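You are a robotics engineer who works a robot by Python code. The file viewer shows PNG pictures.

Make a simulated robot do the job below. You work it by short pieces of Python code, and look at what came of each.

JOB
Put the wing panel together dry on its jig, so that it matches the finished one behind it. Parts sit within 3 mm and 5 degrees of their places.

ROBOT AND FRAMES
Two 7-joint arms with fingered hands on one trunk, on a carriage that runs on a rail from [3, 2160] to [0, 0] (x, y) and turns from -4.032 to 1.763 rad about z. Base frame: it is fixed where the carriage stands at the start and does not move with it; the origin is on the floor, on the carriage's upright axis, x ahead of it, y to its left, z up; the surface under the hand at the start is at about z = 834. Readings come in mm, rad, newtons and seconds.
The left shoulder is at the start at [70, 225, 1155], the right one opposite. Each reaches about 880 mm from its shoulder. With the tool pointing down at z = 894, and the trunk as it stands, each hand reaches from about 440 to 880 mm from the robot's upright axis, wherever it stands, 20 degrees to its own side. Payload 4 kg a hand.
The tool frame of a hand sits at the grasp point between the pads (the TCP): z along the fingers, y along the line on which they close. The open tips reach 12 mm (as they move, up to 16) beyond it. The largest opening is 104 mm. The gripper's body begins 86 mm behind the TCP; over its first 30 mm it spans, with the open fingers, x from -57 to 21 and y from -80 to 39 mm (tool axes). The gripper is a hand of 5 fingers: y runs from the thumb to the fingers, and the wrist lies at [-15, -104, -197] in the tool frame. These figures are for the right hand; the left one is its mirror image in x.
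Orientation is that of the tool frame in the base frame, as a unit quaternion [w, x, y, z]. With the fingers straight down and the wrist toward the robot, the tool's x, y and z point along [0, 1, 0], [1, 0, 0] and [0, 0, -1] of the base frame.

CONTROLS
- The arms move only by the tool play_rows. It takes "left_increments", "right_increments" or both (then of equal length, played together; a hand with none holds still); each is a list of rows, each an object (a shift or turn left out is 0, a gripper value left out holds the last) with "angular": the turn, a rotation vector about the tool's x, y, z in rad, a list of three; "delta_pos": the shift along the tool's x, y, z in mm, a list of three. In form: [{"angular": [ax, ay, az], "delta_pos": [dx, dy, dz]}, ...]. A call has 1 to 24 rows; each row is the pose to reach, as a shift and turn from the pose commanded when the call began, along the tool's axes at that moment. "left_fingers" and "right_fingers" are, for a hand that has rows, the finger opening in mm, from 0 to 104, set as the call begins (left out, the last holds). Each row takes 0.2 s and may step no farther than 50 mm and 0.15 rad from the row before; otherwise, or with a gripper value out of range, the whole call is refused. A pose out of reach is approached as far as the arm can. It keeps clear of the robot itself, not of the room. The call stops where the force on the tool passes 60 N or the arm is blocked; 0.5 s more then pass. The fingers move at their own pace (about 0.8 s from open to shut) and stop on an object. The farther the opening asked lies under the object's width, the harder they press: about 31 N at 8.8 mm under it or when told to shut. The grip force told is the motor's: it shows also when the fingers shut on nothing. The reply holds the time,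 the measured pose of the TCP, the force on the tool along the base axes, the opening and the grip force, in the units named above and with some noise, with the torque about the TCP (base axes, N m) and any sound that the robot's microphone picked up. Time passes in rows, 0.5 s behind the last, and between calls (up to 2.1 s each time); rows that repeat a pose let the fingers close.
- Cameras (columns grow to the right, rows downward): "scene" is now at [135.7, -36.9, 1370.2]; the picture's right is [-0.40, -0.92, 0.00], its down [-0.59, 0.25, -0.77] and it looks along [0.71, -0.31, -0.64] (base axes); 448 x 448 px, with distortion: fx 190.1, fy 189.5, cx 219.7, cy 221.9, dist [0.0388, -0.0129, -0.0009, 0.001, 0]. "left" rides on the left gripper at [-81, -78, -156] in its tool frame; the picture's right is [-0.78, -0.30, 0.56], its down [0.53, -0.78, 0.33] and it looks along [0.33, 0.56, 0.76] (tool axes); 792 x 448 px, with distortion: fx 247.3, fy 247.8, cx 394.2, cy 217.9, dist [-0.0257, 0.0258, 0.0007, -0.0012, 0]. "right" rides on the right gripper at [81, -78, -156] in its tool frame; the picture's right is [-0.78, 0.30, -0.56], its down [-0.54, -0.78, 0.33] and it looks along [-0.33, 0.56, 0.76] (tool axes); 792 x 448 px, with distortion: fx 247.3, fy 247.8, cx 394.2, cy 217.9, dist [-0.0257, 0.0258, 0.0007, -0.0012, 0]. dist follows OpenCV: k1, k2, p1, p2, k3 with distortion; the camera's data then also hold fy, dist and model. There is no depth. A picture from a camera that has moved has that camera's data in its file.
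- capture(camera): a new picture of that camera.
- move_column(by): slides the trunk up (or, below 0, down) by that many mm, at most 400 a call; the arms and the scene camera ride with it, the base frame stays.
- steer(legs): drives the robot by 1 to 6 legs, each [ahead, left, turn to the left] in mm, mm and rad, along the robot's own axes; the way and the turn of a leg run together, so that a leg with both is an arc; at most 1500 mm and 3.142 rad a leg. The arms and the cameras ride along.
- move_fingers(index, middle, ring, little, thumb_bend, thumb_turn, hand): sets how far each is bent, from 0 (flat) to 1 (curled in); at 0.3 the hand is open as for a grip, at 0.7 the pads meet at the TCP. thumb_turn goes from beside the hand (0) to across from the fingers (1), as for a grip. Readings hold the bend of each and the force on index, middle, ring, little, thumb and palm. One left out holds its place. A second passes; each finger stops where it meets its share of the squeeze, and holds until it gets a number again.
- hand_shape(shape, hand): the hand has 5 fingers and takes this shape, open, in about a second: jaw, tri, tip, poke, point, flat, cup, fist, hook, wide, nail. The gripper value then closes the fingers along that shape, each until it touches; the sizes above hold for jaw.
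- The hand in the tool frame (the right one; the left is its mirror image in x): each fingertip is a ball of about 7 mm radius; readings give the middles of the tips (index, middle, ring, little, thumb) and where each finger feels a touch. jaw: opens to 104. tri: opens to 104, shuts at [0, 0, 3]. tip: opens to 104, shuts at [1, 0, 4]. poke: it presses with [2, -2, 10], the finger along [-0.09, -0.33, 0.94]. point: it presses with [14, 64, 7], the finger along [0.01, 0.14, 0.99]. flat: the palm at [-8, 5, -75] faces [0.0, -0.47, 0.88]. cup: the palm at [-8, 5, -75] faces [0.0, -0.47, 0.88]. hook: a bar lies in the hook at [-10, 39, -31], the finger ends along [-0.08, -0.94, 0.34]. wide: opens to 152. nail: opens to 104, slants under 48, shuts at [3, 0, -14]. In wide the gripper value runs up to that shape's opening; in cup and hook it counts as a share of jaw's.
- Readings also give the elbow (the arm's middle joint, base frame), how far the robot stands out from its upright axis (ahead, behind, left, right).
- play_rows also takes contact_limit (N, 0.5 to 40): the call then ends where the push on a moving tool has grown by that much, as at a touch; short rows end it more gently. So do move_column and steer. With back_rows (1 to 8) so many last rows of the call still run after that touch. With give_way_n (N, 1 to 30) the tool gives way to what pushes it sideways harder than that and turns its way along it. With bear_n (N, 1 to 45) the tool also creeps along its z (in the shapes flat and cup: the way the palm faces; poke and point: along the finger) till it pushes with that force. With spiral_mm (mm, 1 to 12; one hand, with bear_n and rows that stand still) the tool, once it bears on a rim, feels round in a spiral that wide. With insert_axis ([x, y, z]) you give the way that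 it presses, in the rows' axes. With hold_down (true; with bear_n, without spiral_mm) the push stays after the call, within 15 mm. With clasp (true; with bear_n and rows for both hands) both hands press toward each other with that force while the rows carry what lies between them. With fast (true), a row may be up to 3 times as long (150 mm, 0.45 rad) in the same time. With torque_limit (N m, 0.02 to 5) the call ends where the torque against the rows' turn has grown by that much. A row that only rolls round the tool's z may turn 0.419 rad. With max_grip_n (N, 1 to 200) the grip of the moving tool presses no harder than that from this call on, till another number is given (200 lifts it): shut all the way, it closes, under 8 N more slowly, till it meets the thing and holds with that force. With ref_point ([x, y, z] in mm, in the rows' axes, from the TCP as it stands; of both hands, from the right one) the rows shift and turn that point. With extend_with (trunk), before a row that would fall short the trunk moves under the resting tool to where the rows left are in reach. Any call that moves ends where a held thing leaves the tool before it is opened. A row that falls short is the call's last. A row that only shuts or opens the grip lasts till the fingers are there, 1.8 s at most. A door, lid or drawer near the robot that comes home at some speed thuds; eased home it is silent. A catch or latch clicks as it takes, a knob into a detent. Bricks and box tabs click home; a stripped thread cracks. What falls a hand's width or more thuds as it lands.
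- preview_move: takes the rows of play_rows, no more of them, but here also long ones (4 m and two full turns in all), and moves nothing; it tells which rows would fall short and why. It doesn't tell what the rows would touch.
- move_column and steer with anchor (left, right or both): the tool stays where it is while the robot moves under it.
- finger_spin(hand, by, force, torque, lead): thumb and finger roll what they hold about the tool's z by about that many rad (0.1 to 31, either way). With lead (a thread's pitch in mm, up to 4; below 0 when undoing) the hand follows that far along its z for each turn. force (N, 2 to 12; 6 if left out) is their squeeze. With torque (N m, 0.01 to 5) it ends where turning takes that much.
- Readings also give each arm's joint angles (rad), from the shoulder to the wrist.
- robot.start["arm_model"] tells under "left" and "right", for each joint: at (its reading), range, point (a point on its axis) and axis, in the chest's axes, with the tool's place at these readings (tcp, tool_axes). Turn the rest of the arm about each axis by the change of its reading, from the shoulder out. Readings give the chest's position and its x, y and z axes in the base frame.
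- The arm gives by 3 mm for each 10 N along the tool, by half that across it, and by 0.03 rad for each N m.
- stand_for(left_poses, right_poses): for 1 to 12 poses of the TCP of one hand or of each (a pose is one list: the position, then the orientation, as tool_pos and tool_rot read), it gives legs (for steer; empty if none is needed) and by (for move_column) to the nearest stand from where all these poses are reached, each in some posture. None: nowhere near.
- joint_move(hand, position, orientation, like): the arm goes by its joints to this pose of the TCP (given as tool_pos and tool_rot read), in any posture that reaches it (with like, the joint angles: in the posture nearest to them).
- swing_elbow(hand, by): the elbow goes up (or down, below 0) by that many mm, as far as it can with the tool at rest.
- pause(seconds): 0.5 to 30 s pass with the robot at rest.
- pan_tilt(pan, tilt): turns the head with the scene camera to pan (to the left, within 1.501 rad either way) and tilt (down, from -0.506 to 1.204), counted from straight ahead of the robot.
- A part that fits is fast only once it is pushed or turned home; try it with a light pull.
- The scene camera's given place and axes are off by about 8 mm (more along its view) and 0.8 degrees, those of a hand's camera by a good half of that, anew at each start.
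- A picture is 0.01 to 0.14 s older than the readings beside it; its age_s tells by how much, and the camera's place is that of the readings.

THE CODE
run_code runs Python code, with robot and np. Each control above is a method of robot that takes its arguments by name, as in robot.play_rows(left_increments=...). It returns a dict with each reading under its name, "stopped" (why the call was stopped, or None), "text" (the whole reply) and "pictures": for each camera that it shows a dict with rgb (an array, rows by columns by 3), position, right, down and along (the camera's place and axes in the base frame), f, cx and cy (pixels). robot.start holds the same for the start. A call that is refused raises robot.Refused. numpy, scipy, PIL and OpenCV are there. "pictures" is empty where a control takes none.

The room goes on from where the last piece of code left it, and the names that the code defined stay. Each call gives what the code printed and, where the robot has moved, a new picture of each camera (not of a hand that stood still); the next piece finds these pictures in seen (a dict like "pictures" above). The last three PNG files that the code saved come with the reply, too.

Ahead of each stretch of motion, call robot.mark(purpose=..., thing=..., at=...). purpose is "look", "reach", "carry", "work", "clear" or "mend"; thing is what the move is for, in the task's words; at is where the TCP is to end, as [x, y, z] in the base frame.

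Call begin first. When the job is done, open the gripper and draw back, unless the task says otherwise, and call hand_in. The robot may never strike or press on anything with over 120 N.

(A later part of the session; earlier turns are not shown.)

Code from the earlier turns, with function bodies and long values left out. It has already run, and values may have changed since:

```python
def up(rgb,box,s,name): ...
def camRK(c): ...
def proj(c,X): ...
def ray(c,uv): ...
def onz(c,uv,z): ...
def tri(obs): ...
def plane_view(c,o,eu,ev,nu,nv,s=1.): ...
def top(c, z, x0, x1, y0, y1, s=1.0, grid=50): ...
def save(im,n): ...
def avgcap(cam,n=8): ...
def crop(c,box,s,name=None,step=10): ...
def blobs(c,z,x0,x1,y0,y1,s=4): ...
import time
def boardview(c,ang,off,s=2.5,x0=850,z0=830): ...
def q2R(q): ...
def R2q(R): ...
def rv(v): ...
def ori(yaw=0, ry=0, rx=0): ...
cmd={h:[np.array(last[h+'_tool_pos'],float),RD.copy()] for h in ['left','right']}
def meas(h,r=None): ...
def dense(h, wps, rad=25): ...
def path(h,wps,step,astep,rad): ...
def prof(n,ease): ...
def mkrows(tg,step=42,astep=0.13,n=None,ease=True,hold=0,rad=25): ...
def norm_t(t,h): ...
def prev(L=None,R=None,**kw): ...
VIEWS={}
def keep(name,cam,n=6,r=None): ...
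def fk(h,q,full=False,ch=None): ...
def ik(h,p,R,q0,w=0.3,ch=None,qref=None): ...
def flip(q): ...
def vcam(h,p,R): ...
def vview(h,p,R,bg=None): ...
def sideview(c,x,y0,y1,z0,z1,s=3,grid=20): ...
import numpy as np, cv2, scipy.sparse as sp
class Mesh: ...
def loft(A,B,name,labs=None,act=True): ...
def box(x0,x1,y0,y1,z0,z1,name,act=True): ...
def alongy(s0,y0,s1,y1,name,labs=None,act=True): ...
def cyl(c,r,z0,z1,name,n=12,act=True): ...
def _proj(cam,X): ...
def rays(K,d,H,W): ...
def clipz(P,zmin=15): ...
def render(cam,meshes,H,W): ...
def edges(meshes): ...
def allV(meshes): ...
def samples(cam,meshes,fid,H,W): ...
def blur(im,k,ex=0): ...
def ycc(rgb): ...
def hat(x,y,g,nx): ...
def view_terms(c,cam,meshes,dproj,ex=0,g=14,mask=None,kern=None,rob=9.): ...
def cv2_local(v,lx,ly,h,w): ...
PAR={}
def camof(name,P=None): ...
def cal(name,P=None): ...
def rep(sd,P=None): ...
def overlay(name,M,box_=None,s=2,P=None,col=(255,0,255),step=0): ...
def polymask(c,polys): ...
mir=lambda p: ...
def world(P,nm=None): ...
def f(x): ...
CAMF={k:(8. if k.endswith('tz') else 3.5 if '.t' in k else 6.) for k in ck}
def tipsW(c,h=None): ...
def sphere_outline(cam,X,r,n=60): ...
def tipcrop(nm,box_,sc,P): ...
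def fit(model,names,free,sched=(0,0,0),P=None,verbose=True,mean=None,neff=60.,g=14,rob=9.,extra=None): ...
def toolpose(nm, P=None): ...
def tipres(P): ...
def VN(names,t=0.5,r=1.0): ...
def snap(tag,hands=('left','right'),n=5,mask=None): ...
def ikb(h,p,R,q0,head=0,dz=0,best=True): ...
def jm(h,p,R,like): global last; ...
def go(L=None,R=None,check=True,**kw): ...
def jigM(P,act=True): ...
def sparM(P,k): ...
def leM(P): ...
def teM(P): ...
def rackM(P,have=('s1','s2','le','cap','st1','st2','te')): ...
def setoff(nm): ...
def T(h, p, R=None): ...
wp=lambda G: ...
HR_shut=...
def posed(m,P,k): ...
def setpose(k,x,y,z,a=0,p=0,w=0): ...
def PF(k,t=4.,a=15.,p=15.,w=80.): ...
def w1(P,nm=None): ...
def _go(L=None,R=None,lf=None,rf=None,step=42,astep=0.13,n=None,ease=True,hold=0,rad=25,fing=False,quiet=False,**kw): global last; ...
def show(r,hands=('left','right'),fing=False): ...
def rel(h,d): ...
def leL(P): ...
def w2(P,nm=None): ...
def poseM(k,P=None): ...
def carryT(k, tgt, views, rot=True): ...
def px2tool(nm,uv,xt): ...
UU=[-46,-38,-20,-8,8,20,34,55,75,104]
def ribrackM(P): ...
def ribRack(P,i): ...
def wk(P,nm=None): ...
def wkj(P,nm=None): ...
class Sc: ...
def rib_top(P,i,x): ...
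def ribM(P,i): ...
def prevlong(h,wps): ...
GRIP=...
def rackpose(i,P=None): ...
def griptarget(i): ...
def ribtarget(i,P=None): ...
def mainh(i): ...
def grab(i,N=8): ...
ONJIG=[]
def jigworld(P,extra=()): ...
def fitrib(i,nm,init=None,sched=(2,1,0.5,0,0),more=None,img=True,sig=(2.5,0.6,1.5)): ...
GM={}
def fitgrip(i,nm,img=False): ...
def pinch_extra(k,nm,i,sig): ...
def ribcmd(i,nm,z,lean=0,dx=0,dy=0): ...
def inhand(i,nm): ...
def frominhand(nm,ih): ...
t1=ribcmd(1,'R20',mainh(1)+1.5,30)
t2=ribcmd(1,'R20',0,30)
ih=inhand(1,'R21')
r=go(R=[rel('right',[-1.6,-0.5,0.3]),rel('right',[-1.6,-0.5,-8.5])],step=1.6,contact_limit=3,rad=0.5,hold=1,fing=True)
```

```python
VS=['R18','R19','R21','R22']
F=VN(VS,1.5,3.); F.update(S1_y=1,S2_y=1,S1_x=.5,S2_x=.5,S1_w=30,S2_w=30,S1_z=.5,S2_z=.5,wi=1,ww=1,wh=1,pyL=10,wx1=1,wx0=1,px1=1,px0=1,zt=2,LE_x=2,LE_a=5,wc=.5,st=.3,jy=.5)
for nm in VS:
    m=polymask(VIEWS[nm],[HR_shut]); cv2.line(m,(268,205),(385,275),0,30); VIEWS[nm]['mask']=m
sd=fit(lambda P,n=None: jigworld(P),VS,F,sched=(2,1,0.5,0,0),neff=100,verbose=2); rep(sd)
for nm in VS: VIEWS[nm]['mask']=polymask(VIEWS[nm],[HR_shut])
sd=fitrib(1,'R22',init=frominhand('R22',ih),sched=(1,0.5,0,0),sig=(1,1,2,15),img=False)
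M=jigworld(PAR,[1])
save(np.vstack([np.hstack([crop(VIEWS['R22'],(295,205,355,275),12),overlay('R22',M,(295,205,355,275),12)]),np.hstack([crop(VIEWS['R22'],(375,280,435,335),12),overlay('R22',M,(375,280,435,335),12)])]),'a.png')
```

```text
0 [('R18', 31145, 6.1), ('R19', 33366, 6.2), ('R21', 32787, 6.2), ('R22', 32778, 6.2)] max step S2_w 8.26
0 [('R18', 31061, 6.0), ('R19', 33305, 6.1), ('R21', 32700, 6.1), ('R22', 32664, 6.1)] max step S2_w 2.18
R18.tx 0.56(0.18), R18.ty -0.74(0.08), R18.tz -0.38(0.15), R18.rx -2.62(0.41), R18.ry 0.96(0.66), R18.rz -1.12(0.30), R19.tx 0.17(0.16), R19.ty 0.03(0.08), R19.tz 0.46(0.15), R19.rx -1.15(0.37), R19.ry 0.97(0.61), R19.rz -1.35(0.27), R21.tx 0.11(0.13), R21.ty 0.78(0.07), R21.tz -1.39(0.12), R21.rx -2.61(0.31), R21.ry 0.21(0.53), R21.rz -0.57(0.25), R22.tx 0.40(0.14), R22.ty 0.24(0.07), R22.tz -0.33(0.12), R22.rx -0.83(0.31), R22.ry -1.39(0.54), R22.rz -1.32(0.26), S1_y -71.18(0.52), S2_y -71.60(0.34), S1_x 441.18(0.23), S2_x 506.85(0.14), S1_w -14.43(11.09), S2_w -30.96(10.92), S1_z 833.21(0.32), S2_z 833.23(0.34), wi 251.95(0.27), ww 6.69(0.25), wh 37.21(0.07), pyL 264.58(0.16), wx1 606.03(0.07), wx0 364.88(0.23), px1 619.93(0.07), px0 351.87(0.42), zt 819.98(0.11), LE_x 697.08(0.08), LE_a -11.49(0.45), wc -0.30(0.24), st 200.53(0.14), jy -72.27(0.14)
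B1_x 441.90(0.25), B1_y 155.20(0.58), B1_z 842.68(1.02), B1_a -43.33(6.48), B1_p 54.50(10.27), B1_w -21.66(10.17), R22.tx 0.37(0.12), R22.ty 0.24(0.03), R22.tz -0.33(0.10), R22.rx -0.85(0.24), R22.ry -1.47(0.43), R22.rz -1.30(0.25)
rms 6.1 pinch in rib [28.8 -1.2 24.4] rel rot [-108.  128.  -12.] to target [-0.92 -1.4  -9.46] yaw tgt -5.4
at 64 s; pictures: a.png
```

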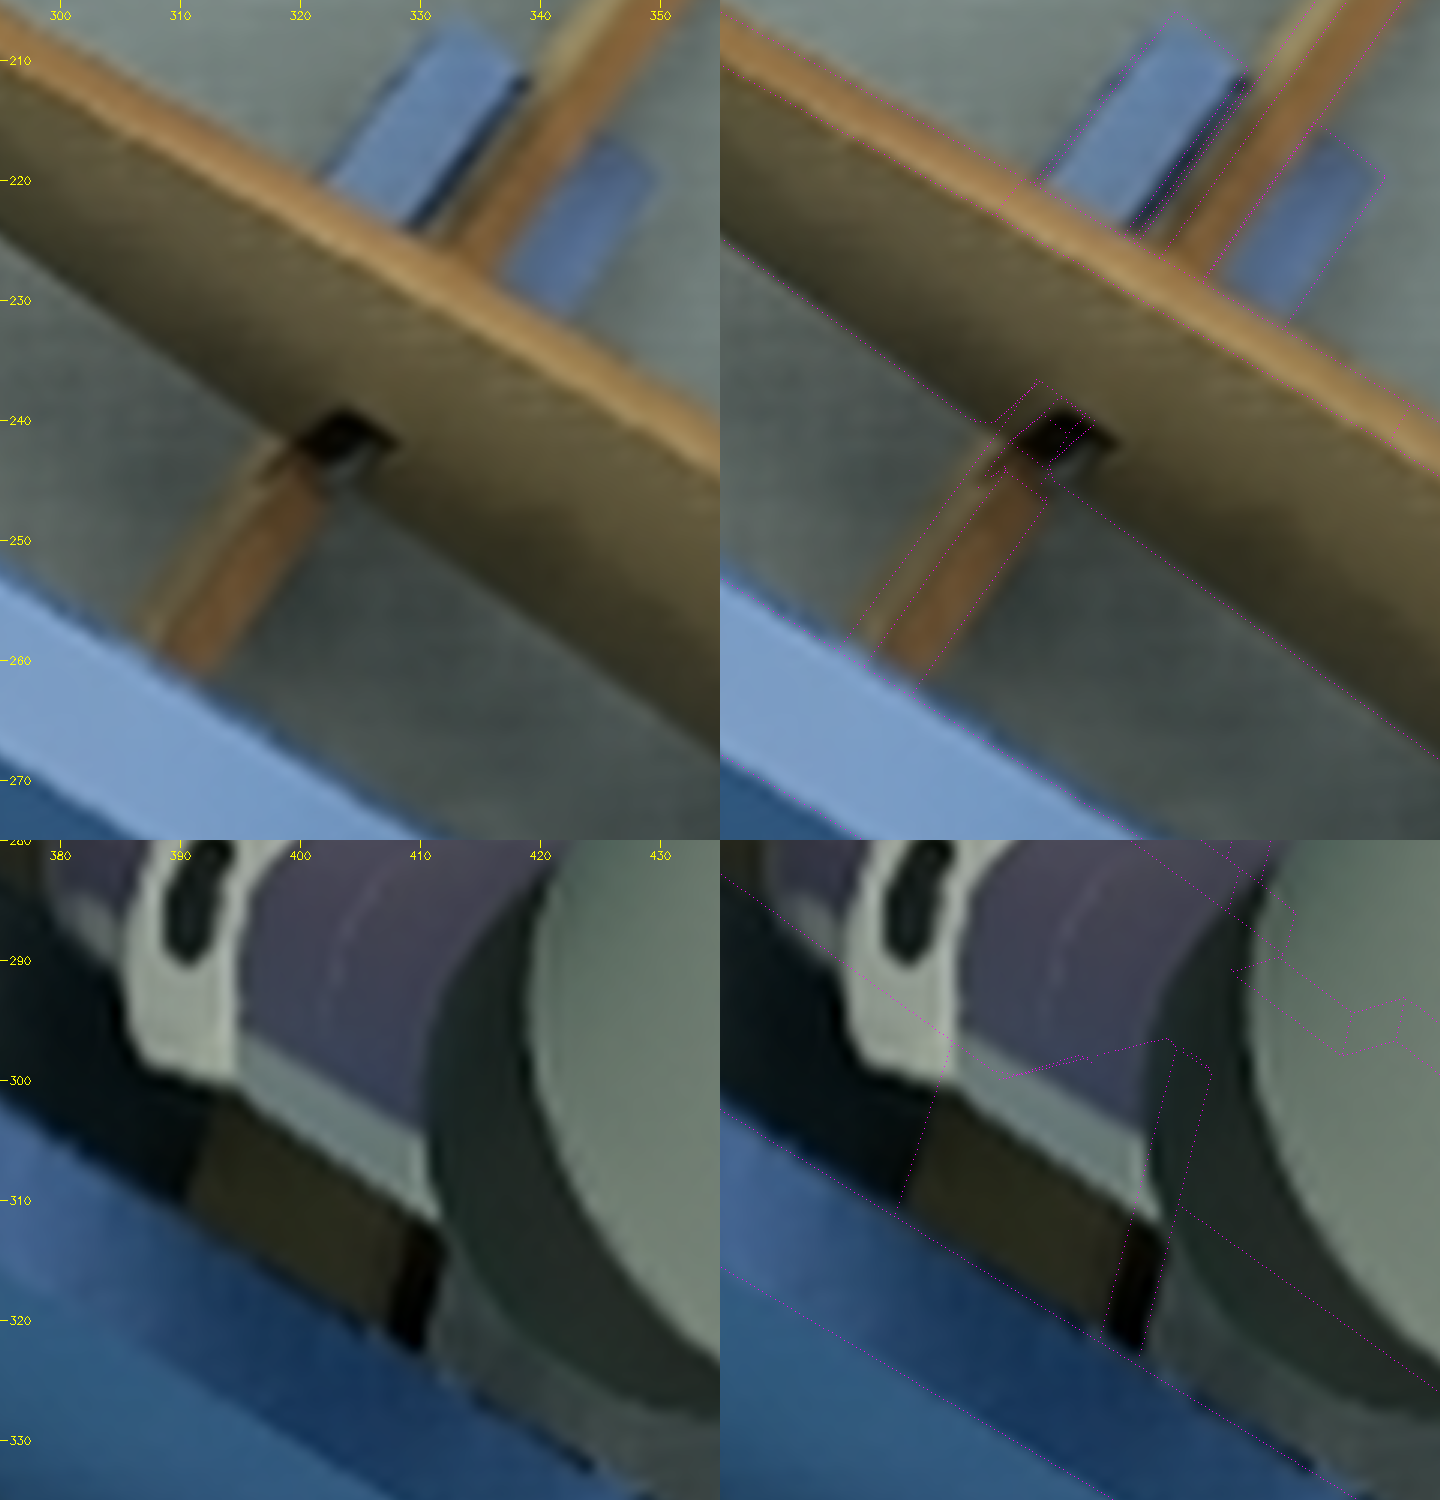

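```python
PAR.update(dm=0.,d0=65.,bsw=4.2,bsw2=4.6,jy=-71.,wi=250.5,ww=8.)
def ribM(P,i):
    s=(5.5-i)*50;k=1+P['ks']*1e-3*s; tp=lambda x:float(rib_top(P,i,x)); U=[P['un']]+UU[1:-1]+[P['ut']]
    pts=[(P['un']*k,0)];labs=['n']
    def curve(js):
        for j in js: pts.append((U[j]*k,k*P['H%d'%j]));labs.append('t')
    def notch(x,w,d):
        z=tp(x)-d; pts.extend([(x-w/2,tp(x-w/2)),(x-w/2,z),(x+w/2,z),(x+w/2,tp(x+w/2))]);labs.extend(['a','nb','b','t'])
    curve([0,1]);notch(P['u1']*k,P['n1w'],P['n1d']);curve([2,3]);notch(P['dm'],P['ncw'],P['ncd']);curve([4,5,6]);notch(P['u2']*k,P['n1w'],P['n2d']);curve([7,8,9])
    labs[-1]='e';pts.append((P['ut']*k,0));labs.append('bot')
    for x,w in ((P['d0']+P['d1']*1e-3*s,P['bsw2']/2),(0,P['bsw']/2)):
        c=P['bsc'];pts.extend([(x+w+c,0),(x+w,1.3),(x+w,P['bsd']),(x-w,P['bsd']),(x-w,1.3),(x-w-c,0)]);labs.extend(['sa','sa','sb','sc','sc','bot'])
    return alongy(pts,-P['tr']/2,pts,P['tr']/2,'r%d'%i,labs)
def camof(name,P=None):
    P=PAR if P is None else P
    c=VIEWS[name]
    if '_RK' not in c: c['_RK']=camRK(c)
    R,K,d,p=c['_RK']; k=c['cam'][0]
    g=lambda pre: np.array([P.get(pre+a,0.) for a in 'xyz'])
    p2=p+R.T@g(k+'.t')+g(name+'.t'); R2=rv(g(k+'.r')*1e-3)@R@rv(g(name+'.r')*1e-3).T
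    K=K.copy(); f=1+P.get(k+'.tf',0.)*1e-3; K[0,0]*=f;K[1,1]*=f;K[0,2]+=P.get(k+'.tu',0.);K[1,2]+=P.get(k+'.tv',0.)
    d=d+np.array([P.get(k+'.tk',0.),P.get(k+'.tl',0.),0,0,0])*1e-3
    return R2,K,d,p2
def cal(name,P=None):
    R,K,d,p=camof(name,P); c=dict(VIEWS[name]); c['right'],c['down'],c['along']=R; c['position']=p; c['f']=K[0,0];c['fy']=K[1,1];c['cx']=K[0,2];c['cy']=K[1,2];c['dist']=d; return c
setpose('H6',439.5,-70.6,873.7,-2.7,2.8,54); setpose('H11',505.55,-71,875.07,-54,14,-6)
setpose('H18',439.4,161.,862.4,-49,61,2); setpose('H20',439.2,154.5,862.8,-28,69,0)
ALL=['s1','s2','le','cap','st1','st2','te']
def wall_(P,nm):
    n=int(nm[1:])
    if n<=4: M=jigM(P)+rackM(P,ALL)
    elif n==6: M=jigM(P)+rackM(P,ALL[1:])+posed(sparM(P,1),P,'H6')
    elif n in (14,15,16): return ribrackM(P)+[ribRack(P,i) for i in range(1,11)]
    else:
        M=jigM(P)+rackM(P,ALL[3:])+posed(sparM(P,1),P,'S1')+posed(leL(P),P,'LE')+posed(sparM(P,2),P,'H11' if n==11 else 'S2')
        if n>=18: M+=posed(ribM(P,1),P,'H%d'%n)
    if nm in ('R0',): M+=ribrackM(P)+[ribRack(P,i) for i in range(1,11)]
    return M
wall_.perview=True
VS=['R0','L0','R1','L1','R3','R6','L6','R13','L13','R14','R16','R18','R20']
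F=dict(CAMF); F.update(VN(VS,0.8,1.5)); F.update({k+'.t'+a:s_ for k in 'rl' for a,s_ in [('f',10.),('u',1.5),('v',1.5),('k',3.),('l',1.5)]})
F.update({k:3. for k in 'zt zp jy st xm xr xle xte px0 px1 wi pyR pyL wx0 wx1 zr xs1 xs2 xst1 xst2 xcap lex0 lex1 tex0 tex1 rx0 rx1 ry rs sL sy1 sy2 yst yle yte wh ww sr ste jyaw ryaw kx0 kx1 ky0 kz kbx0 kbx1 kx kyaw LE_x LE_a S1_x S1_y S1_z S2_x S2_y S2_z H6_x H6_y H6_z un ut u1 u2 d0 d1 dm'.split()})
F.update(pit=.3,kp=.3,bsw=.5,bsw2=.5,bsd=.5,ks=.03,wc=.5,bh=.5,sh=.5,kh=.5); F.update({k:v for n in ('H18','H20') for k,v in PF(n,3,20,30,5).items()})
def exall(P):
    r=[tipres(P),[(P['zp']-P['S1_z'])/.1,(P['zp']-P['S2_z'])/.1,(P['zp']-834)/0.7]]
    for n in (18,20):
        p,R=poseM('H%d'%n,P); tp,tR=toolpose('R%d'%n,P); g=R.T@(tp+tR@np.array([0,-0.7,3.4])-p); r.append([g[1]/0.7])
    return np.concatenate(r)
t0=time.time()
sd=fit(wall_,VS,F,sched=(1,0.5),extra=exall,neff=200)
rep(sd);print(time.time()-t0)
```

```text
1 [('R0', 45513, 5.2), ('L0', 42626, 4.9), ('R1', 63074, 4.5), ('L1', 66971, 4.9), ('R3', 69516, 4.5), ('R6', 44631, 4.0), ('L6', 44663, 3.7), ('R13', 49391, 5.4), ('L13', 48529, 5.1), ('R14', 45785, 4.3), ('R16', 34099, 4.5), ('R18', 48770, 4.8), ('R20', 51846, 4.7)] max step H18_p 11.86
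0.5 [('R0', 42343, 6.3), ('L0', 39393, 5.3), ('R1', 57977, 5.5), ('L1', 63139, 5.3), ('R3', 63992, 5.5), ('R6', 40336, 5.0), ('L6', 40330, 4.3), ('R13', 45169, 5.7), ('L13', 44399, 4.9), ('R14', 41220, 5.3), ('R16', 30447, 5.5), ('R18', 42759, 5.5), ('R20', 45620, 5.3)] max step H18_p 11.87
r.tx -2.64(0.28), r.ty -0.06(0.26), r.tz 16.25(0.45), r.rx -3.20(0.75), r.ry 0.74(0.94), r.rz -6.19(0.60), l.tx -1.26(0.33), l.ty 0.35(0.33), l.tz 11.23(0.63), l.rx 1.87(1.05), l.ry 5.00(1.31), l.rz -2.28(0.79), R0.tx -0.93(0.42), R0.ty 0.19(0.43), R0.tz -0.72(0.43), R0.rx 0.40(0.69), R0.ry -0.66(0.71), R0.rz 0.33(0.61), L0.tx -1.03(0.48), L0.ty -0.06(0.50), L0.tz 0.32(0.49), L0.rx -0.23(0.94), L0.ry -0.62(0.91), L0.rz -0.96(0.81), R1.tx 1.00(0.36), R1.ty -0.51(0.35), R1.tz -0.49(0.31), R1.rx 0.45(0.69), R1.ry 1.53(0.76), R1.rz 0.54(0.66), L1.tx -0.60(0.41), L1.ty 0.19(0.40), L1.tz 0.09(0.37), L1.rx -1.61(0.86), L1.ry -0.05(0.92), L1.rz 0.22(0.85), R3.tx -0.75(0.33), R3.ty 0.19(0.32), R3.tz 0.44(0.29), R3.rx -0.46(0.66), R3.ry -1.68(0.71), R3.rz 0.01(0.59), R6.tx 0.57(0.31), R6.ty -0.36(0.31), R6.tz 0.61(0.29), R6.rx -0.95(0.63), R6.ry -0.80(0.58), R6.rz -0.46(0.61), L6.tx 0.72(0.35), L6.ty -0.51(0.37), L6.tz -0.86(0.39), L6.rx 1.11(0.87), L6.ry 0.58(0.81), L6.rz -0.42(0.81), R13.tx -0.06(0.31), R13.ty 0.63(0.30), R13.tz -0.10(0.30), R13.rx -0.99(0.63), R13.ry 2.83(0.58), R13.rz -0.05(0.61), L13.tx 1.19(0.36), L13.ty -0.33(0.36), L13.tz -0.18(0.40), L13.rx 0.17(0.85), L13.ry 0.18(0.83), L13.rz 0.46(0.81), R14.tx 0.18(0.48), R14.ty 1.96(0.47), R14.tz -1.23(0.53), R14.rx 0.45(0.92), R14.ry -0.14(1.22), R14.rz 1.80(0.99), R16.tx -0.53(0.50), R16.ty 1.20(0.44), R16.tz 0.08(0.52), R16.rx -0.53(0.89), R16.ry -0.54(1.25), R16.rz -1.96(0.99), R18.tx 0.25(0.37), R18.ty -0.80(0.36), R18.tz -0.20(0.32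), R18.rx -0.14(0.69), R18.ry -0.57(0.82), R18.rz -0.89(0.63), R20.tx -0.25(0.37), R20.ty 0.11(0.36), R20.tz 0.44(0.32), R20.rx 0.97(0.68), R20.ry -0.78(0.80), R20.rz -0.49(0.63), r.tf 1.06(0.97), r.tu -0.14(0.21), r.tv 0.13(0.18), r.tk -0.96(0.55), r.tl 0.39(0.21), l.tf 2.57(1.32), l.tu -0.33(0.33), l.tv 0.37(0.23), l.tk -0.65(0.88), l.tl 0.39(0.33), zt 819.15(0.18), zp 832.58(0.14), jy -70.73(0.29), st 199.78(0.14), xm 440.60(0.28), xr 506.83(0.28), xle 381.72(0.30), xte 572.64(0.29), px0 351.55(0.31), px1 619.58(0.29), wi 249.65(0.19), pyR 272.86(0.81), pyL 263.59(0.25), wx0 365.41(0.32), wx1 605.75(0.30), zr 832.49(0.11), xs1 649.96(0.29), xs2 675.00(0.30), xst1 752.61(0.33), xst2 776.74(0.34), xcap 728.22(0.32), lex0 694.18(0.30), lex1 706.64(0.31), tex0 801.52(0.36), tex1 827.22(0.38), rx0 635.99(0.29), rx1 839.78(0.46), ry -70.92(0.30), rs 149.51(0.11), sL 248.68(0.23), sy1 -70.97(0.31), sy2 -70.85(0.32), yst -70.70(0.40), yle -71.10(0.37), yte -70.12(0.42), wh 36.78(0.09), ww 7.88(0.13), sr 57.36(0.44), ste 93.88(0.41), jyaw -1.59(0.26), ryaw -1.29(0.32), kx0 398.13(0.43), kx1 542.40(0.50), ky0 -426.44(0.42), kz 831.35(0.76), kbx0 416.77(0.43), kbx1 523.57(0.47), kx 442.53(0.54), kyaw -2.09(1.07), LE_x 696.71(0.34), LE_a -12.86(0.56), S1_x 440.74(0.28), S1_y -70.69(0.30), S1_z 832.67(0.15), S2_x 506.90(0.28), S2_y -71.10(0.30), S2_z 832.76(0.15), H6_x 439.45(0.28), H6_y -70.62(0.30), H6_z 873.76(0.18), un -45.37(0.46), ut 104.60(0.41), u1 -27.03(0.52), u2 39.74(0.35), d0 64.80(0.48), d1 57.31(1.67), dm -0.06(0.40), pit 50.00(0.04), kp 33.40(0.09), bsw 4.39(0.46), bsw2 4.65(0.36), bsd 8.18(0.32), ks 0.87(0.01), wc 0.68(0.12), bh 8.05(0.08), sh 8.27(0.13), kh 6.89(0.14), H18_x 439.12(0.60), H18_y 160.12(0.69), H18_z 860.61(1.08), H18_a -53.21(5.35), H18_p 61.01(14.53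), H18_w 1.31(4.85), H20_x 438.68(0.59), H20_y 154.12(0.72), H20_z 861.00(1.04), H20_a -32.00(5.70), H20_p 66.15(15.82), H20_w -0.25(4.84)
94.07890892028809
at 64 s; pictures: none, as the robot has not moved
```

```python
for k in 'rl':
    for a in 'uvkl': pass
VS=['R14','R15','R16','R18','R20']
F=VN(VS,1.0,2.); F.update(dict(kz=1.5,kx=1.,ky0=1,kp=.2,kyaw=1,kh=.5,un=1,ut=1,u1=1,u2=1,d0=2.,d1=2.,dm=1.,bsw=.5,bsw2=.5,bsd=.5,ks=.02,kbx0=1,kbx1=1,kx0=1,kx1=1,n1w=.5,n2d=.5,ncw=.5,bsc=.3))
F.update({'H%d'%j:.7 for j in range(10)}); F.update({k:v for n in ('H18','H20') for k,v in PF(n,3,20,30,5).items()})
sd=fit(wall_,VS,F,sched=(0,0,0,0),extra=exall,neff=100,verbose=2); rep(sd)
save(np.vstack([np.hstack([overlay('R20',wall_(PAR,'R20'),(295,210,355,265),12),overlay('R14',wall_(PAR,'R14'),(225,175,285,230),12)]),overlay('R14',wall_(PAR,'R14'),(265,110,385,190),12)]),'a.png')
```

```text
0 [('R14', 34542, 6.1), ('R15', 34208, 7.8), ('R16', 25304, 6.3), ('R18', 33675, 6.2), ('R20', 35827, 6.2)] max step ky0 1.2
0 [('R14', 34503, 6.1), ('R15', 34189, 7.3), ('R16', 25360, 6.3), ('R18', 33674, 6.2), ('R20', 35814, 6.2)] max step H20_p 1.91
0 [('R14', 34481, 6.1), ('R15', 34219, 6.6), ('R16', 25340, 6.3), ('R18', 33679, 6.2), ('R20', 35836, 6.2)] max step H18_p 0.97
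0 [('R14', 34505, 6.1), ('R15', 34180, 6.2), ('R16', 25347, 6.3), ('R18', 33627, 6.2), ('R20', 35837, 6.2)] max step H20_p 0.84
R14.tx 0.10(0.51), R14.ty 0.81(0.53), R14.tz -1.36(0.57), R14.rx -0.37(0.83), R14.ry 0.17(1.48), R14.rz 2.35(0.83), R15.tx 1.37(0.51), R15.ty 0.74(0.53), R15.tz 0.94(0.57), R15.rx -2.51(0.83), R15.ry -0.72(1.48), R15.rz -1.34(0.84), R16.tx -0.88(0.47), R16.ty -0.15(0.52), R16.tz 0.28(0.56), R16.rx -0.71(0.80), R16.ry -0.67(1.48), R16.rz -1.85(0.82), R18.tx 0.01(0.15), R18.ty -0.66(0.05), R18.tz 0.02(0.13), R18.rx 0.20(0.32), R18.ry -0.72(0.56), R18.rz -0.34(0.28), R20.tx -0.35(0.14), R20.ty 0.08(0.04), R20.tz 0.87(0.13), R20.rx 1.75(0.30), R20.ry -0.42(0.53), R20.rz -0.18(0.26), kz 831.60(0.73), kx 442.45(0.42), ky0 -427.84(0.51), kp 33.35(0.08), kyaw -1.81(0.76), kh 7.20(0.16), un -45.20(0.34), ut 104.44(0.33), u1 -26.81(0.33), u2 39.60(0.25), d0 64.66(0.33), d1 56.85(1.08), dm 0.01(0.28), bsw 4.65(0.43), bsw2 4.47(0.29), bsd 8.44(0.27), ks 0.87(0.01), kbx0 416.82(0.40), kbx1 523.27(0.38), kx0 398.06(0.43), kx1 542.21(0.40), n1w 7.16(0.19), n2d 3.82(0.28), ncw 9.80(0.27), bsc 0.94(0.29), H0 15.72(0.46), H1 19.17(0.43), H2 24.13(0.35), H3 25.52(0.31), H4 25.50(0.29), H5 25.03(0.28), H6 23.56(0.24), H7 20.27(0.20), H8 15.87(0.21), H9 8.17(0.24), H18_x 439.24(0.43), H18_y 160.25(0.57), H18_z 860.41(1.01), H18_a -53.29(5.32), H18_p 63.11(13.86), H18_w 0.43(4.83), H20_x 438.74(0.43), H20_y 154.07(0.64), H20_z 860.94(1.00), H20_a -30.83(5.82), H20_p 64.12(15.88), H20_w -0.67(4.83)
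at 64 s; pictures: a.png
```

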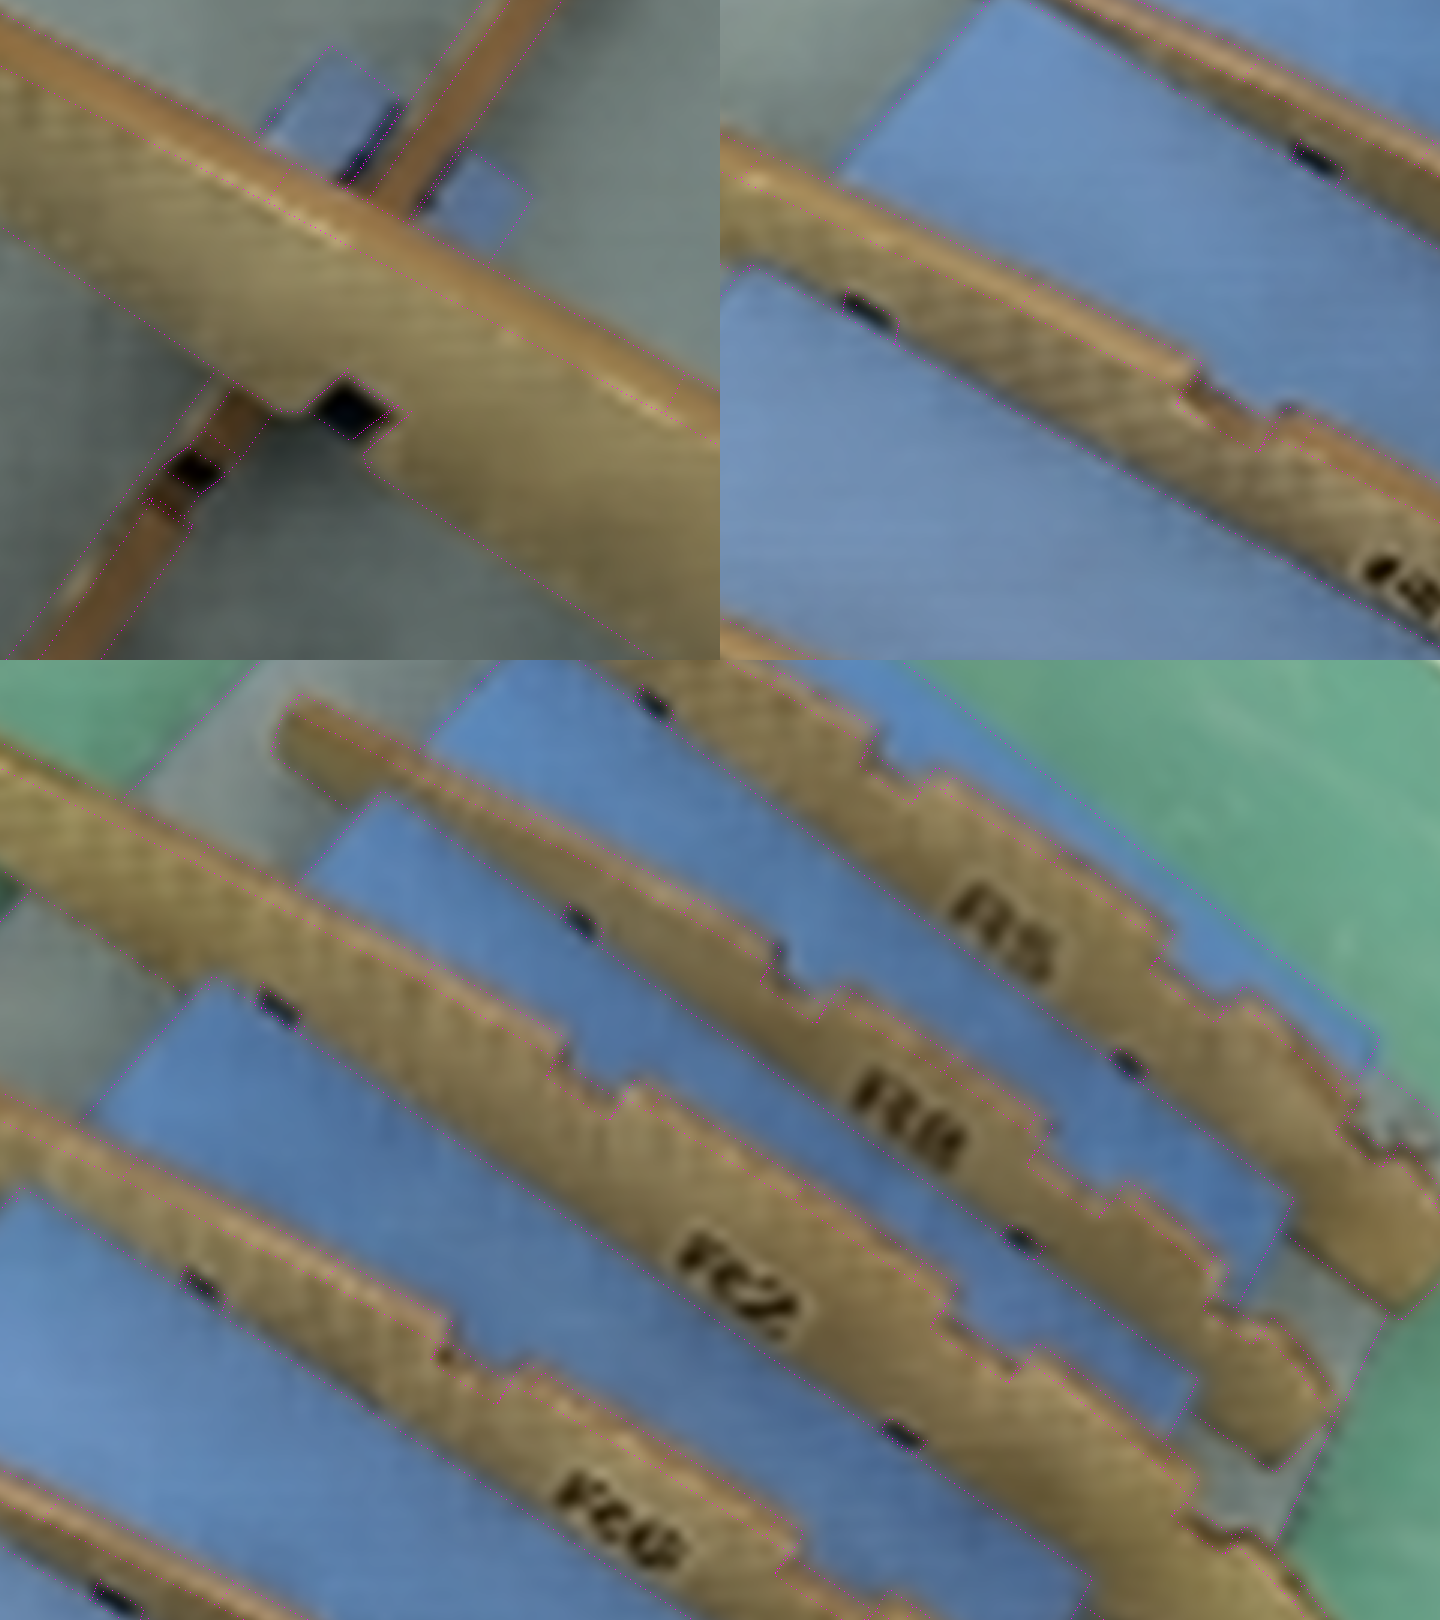

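```python
GM[1]=(np.array([29.,-0.3,25.8]),np.array([0,0,4.]))
GRIP[1]=(29,25.8)
for nm in ['R21','R22']:
    setpose('B1',*[PAR['H20_'+a] for a in 'xyzapw']); ih=inhand(1,'R20')
    sd=fitrib(1,nm,init=frominhand(nm,ih),sched=(1.5,1,0.5,0,0),sig=(1.5,1,1,15),img=False)
    p,R=poseM('B1'); d=PAR['d0']+PAR['d1']*.225
    print('main slot',(p+R@[0,0,0]).round(2),'rear slot',(p+R@[d,0,0]).round(2))
p1,R1_=poseM('S1');p2,R2_=poseM('S2');print((p1+R1_@[0,225,7.4]).round(2),(p2+R2_@[0,225.4,7.4]).round(2))
M=jigworld(PAR,[1])
save(np.hstack([overlay('R22',M,(295,205,355,275),12),overlay('R22',M,(425,300,485,370),12)]),'a.png')
```

```text
B1_x 442.35(0.21), B1_y 154.89(0.79), B1_z 840.81(0.91), B1_a -26.29(7.65), B1_p 28.10(16.76), B1_w -9.21(10.52), R21.tx -0.32(0.12), R21.ty 0.95(0.04), R21.tz -1.09(0.10), R21.rx -0.24(0.26), R21.ry -1.10(0.46), R21.rz 0.45(0.24)
rms 6.3 pinch in rib [29.  -0.7 25.9] rel rot [-93. 100.   0.] to target [-0.64 -0.56 -8.09] yaw tgt -5.3
main slot [442.35 154.89 840.81] rear slot [519.77 152.84 841.52]
B1_x 441.82(0.26), B1_y 153.93(0.80), B1_z 842.03(0.92), B1_a -24.39(9.05), B1_p 65.52(18.44), B1_w -7.01(11.71), R22.tx -0.02(0.12), R22.ty 0.42(0.04), R22.tz -0.02(0.10), R22.rx 1.58(0.26), R22.ry -2.68(0.47), R22.rz -0.44(0.26)
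rms 6.5 pinch in rib [28.3  0.3 25.4] rel rot [-90. 137.   2.] to target [-0.11  0.4  -9.31] yaw tgt -5.3
main slot [441.82 153.93 842.03] rear slot [519.24 152.   842.57]
[441.02 154.31 839.94] [519.83 153.93 840.15]
at 64 s; pictures: a.png
```

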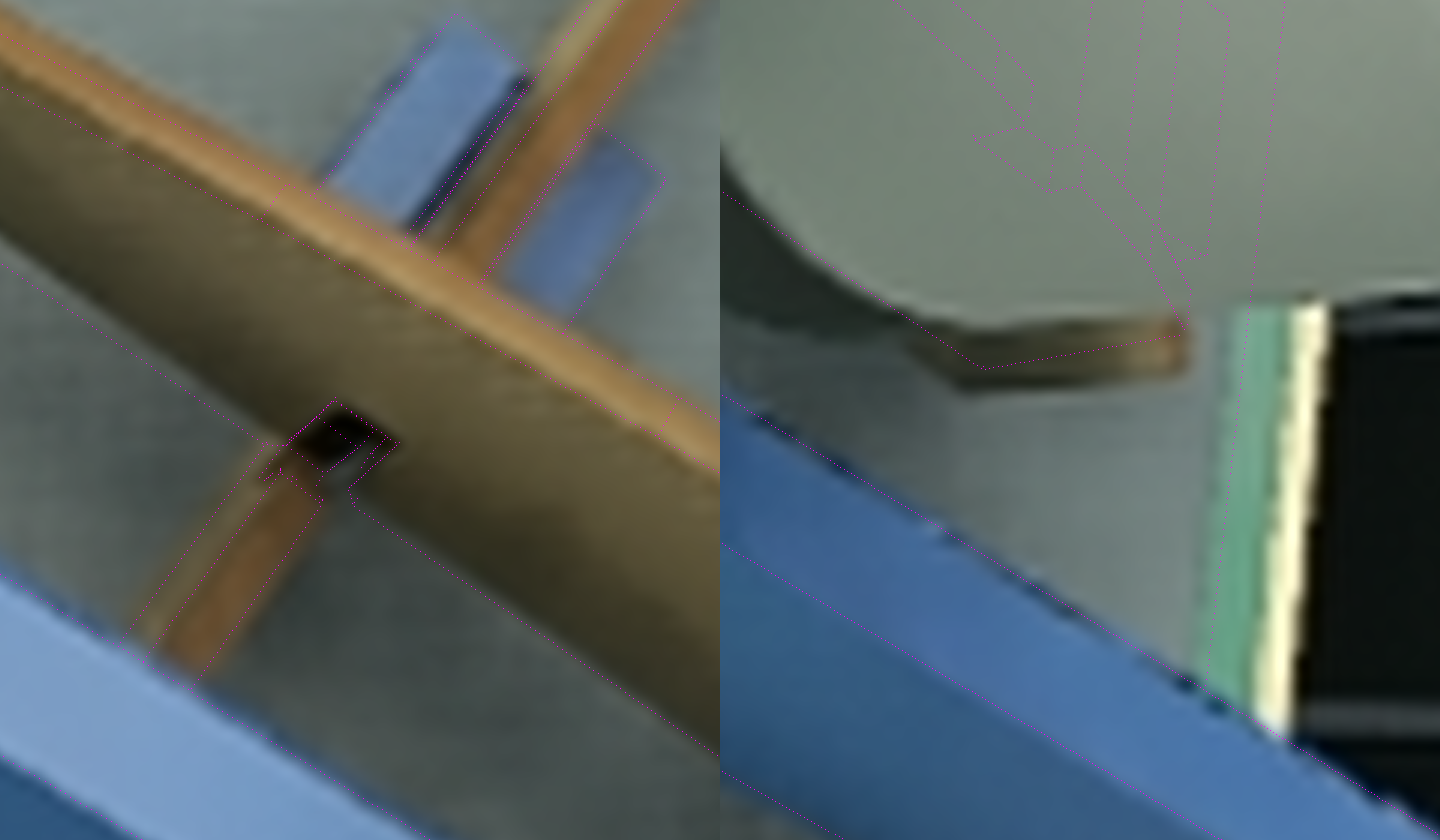

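```python
HR_rib=[(374,250),(382,230),(406,201),(438,185),(468,168),(490,162),(522,164),(602,221),(742,296),(792,294),(792,448),(575,448),(536,387),(512,338),(508,322),(485,326),(462,328),(446,329),(432,329),(420,326),(409,315),(384,302),(376,282),(381,268)]
def localcost(nm,model,box_):
    c=VIEWS[nm]; m=np.zeros_like(c['mask']); x0,y0,x1,y1=box_; m[y0:y1,x0:x1]=c['mask'][y0:y1,x0:x1]
    T=view_terms(c,camof(nm),model(PAR),None,0,g=20,mask=m,rob=1e3); return float((T['res']**2).sum()/1e3)
def ribfit2(i,nm,starts,sig=(1.5,1,1,15),sched=(0.5,0,0),box_=(245,180,480,345),img=True):
    k='B%d'%i; best=None; model=lambda P,n=None: jigworld(P,[i] if i not in ONJIG else [])
    c=VIEWS[nm]; full=c['mask']; m=np.zeros_like(full); x0,y0,x1,y1=box_; m[y0:y1,x0:x1]=full[y0:y1,x0:x1]; c['mask']=m
    for s_ in starts:
        setpose(k,*s_); F={k+'_x':5,k+'_y':5,k+'_z':5,k+'_a':60,k+'_p':80,k+'_w':60}
        ex=pinch_extra(k,nm,i,sig) if sig else None
        sd=fit(model,[nm],F,sched=sched,neff=100,verbose=False,extra=ex,g=20)
        cost=localcost(nm,model,box_); v=[PAR[k+'_'+a] for a in 'xyzapw']; print(np.round(v,1),round(cost))
        if best is None or cost<best[0]: best=(cost,v,sd)
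    c['mask']=full; setpose(k,*best[1]); p,R=poseM(k); s=(5.5-i)*50; d=PAR['d0']+PAR['d1']*1e-3*s
    p1,R1_=poseM('S1');p2,R2_=poseM('S2'); tp,tR=toolpose(nm)
    print('best',np.round(best[1],1),'sd',np.round(list(best[2].values()),1),'pinch',(R.T@(tp+tR@np.array([0,-0.7,3.4])-p)).round(1))
    print('main err',(p-(p1+R1_@[0,s,0])).round(2),'rear err',(p+R@[d,0,0]-(p2+R2_@[0,s/np.cos(.0576),0])).round(2))
    if img: save(overlay(nm,model(PAR),box_,5),'a.png')
VIEWS['R22']['mask']=polymask(VIEWS['R22'],[HR_rib])
ribfit2(1,'R22',[(441.5,155,840.8,a,p_,-20) for a,p_ in [(-45,50),(-60,30),(-35,20)]])
```

```text
[442.1 155.2 841.7 -45.4  44.5 -19.2] 388
[442.  155.1 841.8 -45.2  43.8 -18.1] 390
[442.  155.2 841.7 -45.3  50.6 -16.1] 399
best [442.1 155.2 841.7 -45.4  44.5 -19.2] sd [ 0.2  0.4  0.7  5.1 12.7  8.7] pinch [28.4 -0.9 25.5]
main err [1.   0.85 9.15] rear err [-0.58 -2.31 10.42]
at 64 s; pictures: a.png
```

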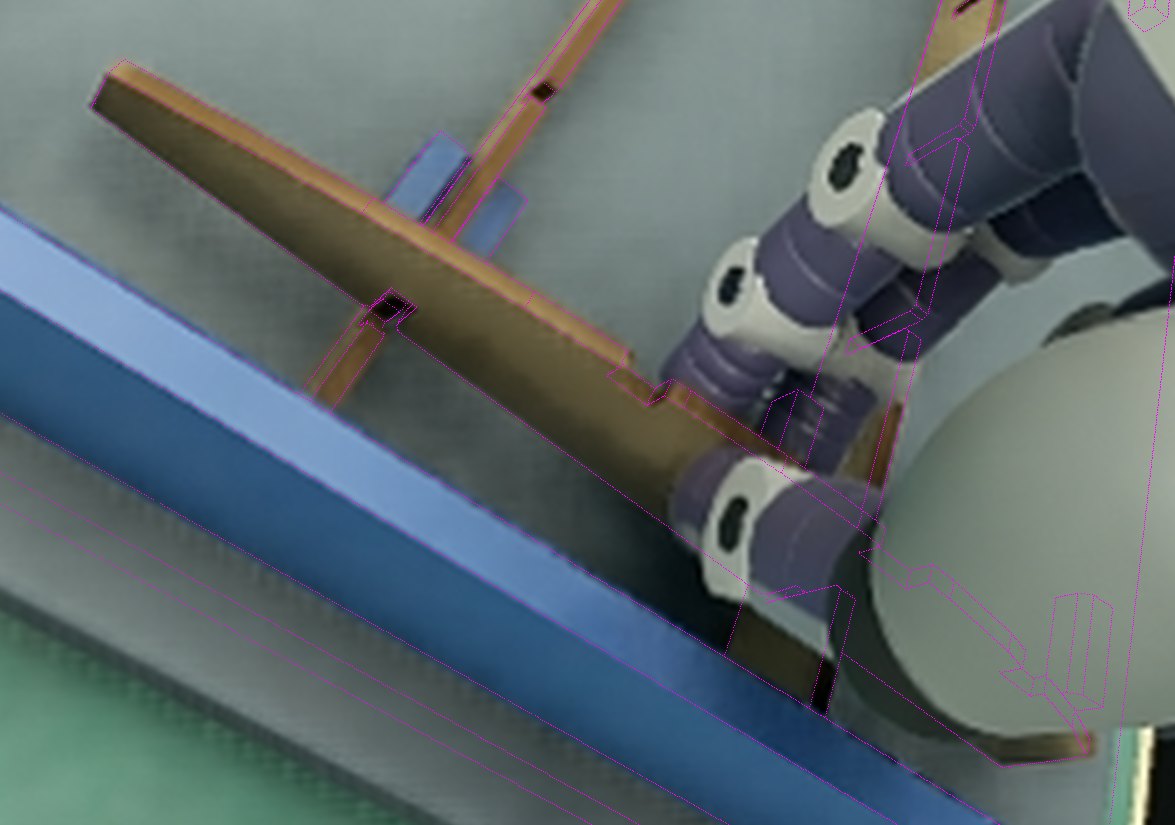

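```python
def about(h,pt,rot,d):
    D=rv(np.asarray(rot)*1e-3); off=toolpose(LASTV)[0]-VIEWS[LASTV]['cmd'][0]; p=cmd[h][0]+off
    return (np.asarray(pt)+D@(p-pt)+np.asarray(d)-off,D@cmd[h][1])
LASTV='R22'; ih=inhand(1,'R22')
t=about('right',np.array([441,154.3,850.]),[0,12,35],[0.7,0,0.3])
r=go(R=t,n=2,hold=2,fing=True)
snap('23',['right'],mask=HR_rib)
fitview=lambda nm,model,sched=(1,0.5,0): rep(fit(model,[nm],VN([nm],1.5,3.),sched=sched,neff=100,verbose=False))
def viewfit(nm,i=None,quiet=True):
    c=VIEWS[nm]; full=c['mask']; m=full.copy(); cv2.line(m,(262,200),(470,330),0,36); c['mask']=m
    sd=fit(lambda P,n=None: jigworld(P),[nm],VN([nm],1.5,3.),sched=(1.5,0.5,0),neff=100,verbose=False); c['mask']=full
    print(nm,'corr',np.round([PAR[k] for k in sd],1),'rms',c['_T']['rms'][0].round(1),'tcp',toolpose(nm)[0].round(1),'off',(toolpose(nm)[0]-c['cmd'][0]).round(1))
viewfit('R23'); s0=np.array(frominhand('R23',ih))
ribfit2(1,'R23',[s0,s0+[0,0.5,0,-20,0,0],s0+[0,-0.5,0,20,0,0]])
```

```text
t 65.0 stopped: None
  right [468.9 153.6 870.4] err [-1.3  2.6 -1.1] F [1.99, 0.31, 1.85] T [-0.03, 0.03, -0.04] gap 0.1 grip 7.7
    ff [2.8, 3.6, 0.1, 0.0, 6.8, 0.0] tips [[7.8, 6.9, 3.2], [-9.6, 5.0, 3.5], [-0.1, -7.0, 3.0]]
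   right_touch : [[9.6, 1.7, 4.2], [-8.6, 0.3, 3.1], None, None, [-0.9, -2.1, 3.1]]
R23 cam-tcp [469.2 152.7 870.6] -cmd [-1.   1.8 -0.8] rot [ 3.4 -4.1  1.2] -read [ 0.3 -0.9  0.2]
R23 corr [ 0.4  0.1  0.1 -0.6 -2.1  0.7] rms 6.4 tcp [469.9 152.7 870.6] off [-0.3  1.8 -0.8]
[441.8 155.3 841.6  -1.6  45.3  -8.7] 402
[441.5 155.6 841.4 -10.9  41.8  -7.1] 463
[441.7 155.3 841.6  -1.2  45.4  -9.1] 402
best [441.8 155.3 841.6  -1.6  45.3  -8.7] sd [ 0.2  0.5  0.7  5.6 14.1  8.9] pinch [28.3 -0.9 25.4]
main err [0.63 0.95 9.07] rear err [-0.86  1.22  9.53]
at 65 s; pictures: scene, a.png
```

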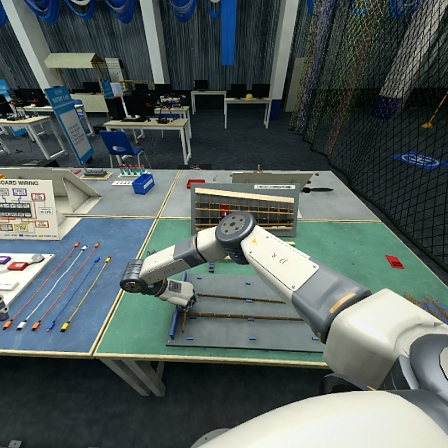

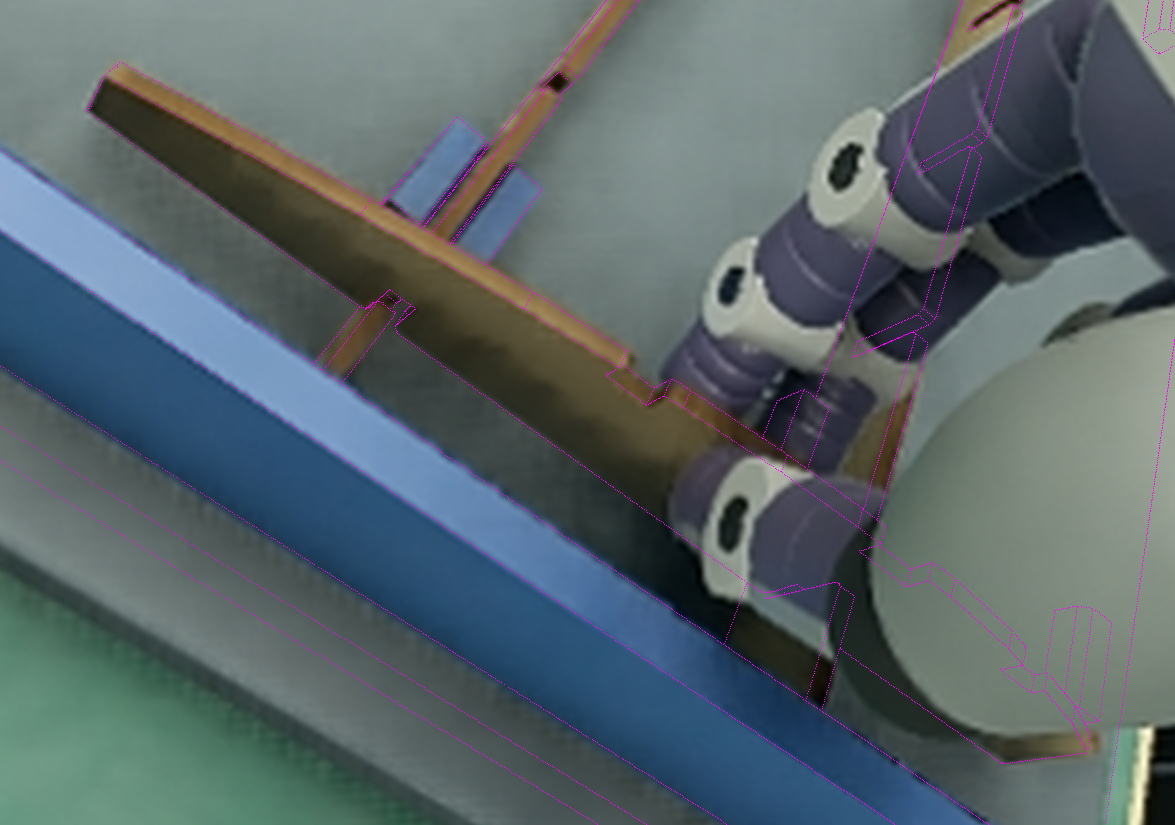

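```python
ih=inhand(1,'R23')
r=go(R=[rel('right',[0.6,-0.6,-0.5]),rel('right',[0.6,-0.6,-7.5])],step=1.6,contact_limit=6,rad=0.5,hold=2,fing=True)
snap('24',['right'],mask=HR_rib)
viewfit('R24'); s0=np.array(frominhand('R24',ih))
ribfit2(1,'R24',[s0,s0+[0,0.5,0,-20,0,0],s0+[0,-0.5,0,20,0,0]],sig=(1.5,1,2,25))
```

```text
t 67.0 stopped: None
  right [469.8 153.  864.3] err [-1.   2.6  0.3] F [2.26, -0.06, 2.32] T [0.01, 0.03, -0.06] gap 0.3 grip 7.8
    ff [3.5, 3.1, 0.0, 0.0, 7.0, 0.0] tips [[7.8, 6.9, 3.2], [-9.6, 5.0, 3.5], [-0.1, -7.0, 3.0]]
   right_touch : [[9.2, 1.7, 3.2], [-9.0, 0.2, 3.8], None, None, [-0.8, -1.9, 2.5]]
R24 cam-tcp [470.9 151.7 863. ] -cmd [ 0.1  1.3 -1. ] rot [ 2.9 -5.9  0.9] -read [ 1.1 -1.3 -1.3]
R24 corr [-0.4  0.5  0.  -0.5 -1.5 -0.1] rms 6.1 tcp [470.8 152.2 862.9] off [-0.   1.8 -1.1]
[442.2 155.7 834.   -9.8  79.8 -10.1] 352
[442.3 155.6 834.   -8.6  78.7 -11.6] 354
[441.9 156.1 834.6  -1.  146.2  14.4] 632
best [442.2 155.7 834.   -9.8  79.8 -10.1] sd [ 0.2  0.5  0.8  5.8 15.2  9.4] pinch [28.8 -0.8 25.3]
main err [1.12 1.39 1.51] rear err [-0.38  0.99  2.08]
at 67 s; pictures: scene, right, a.png
```

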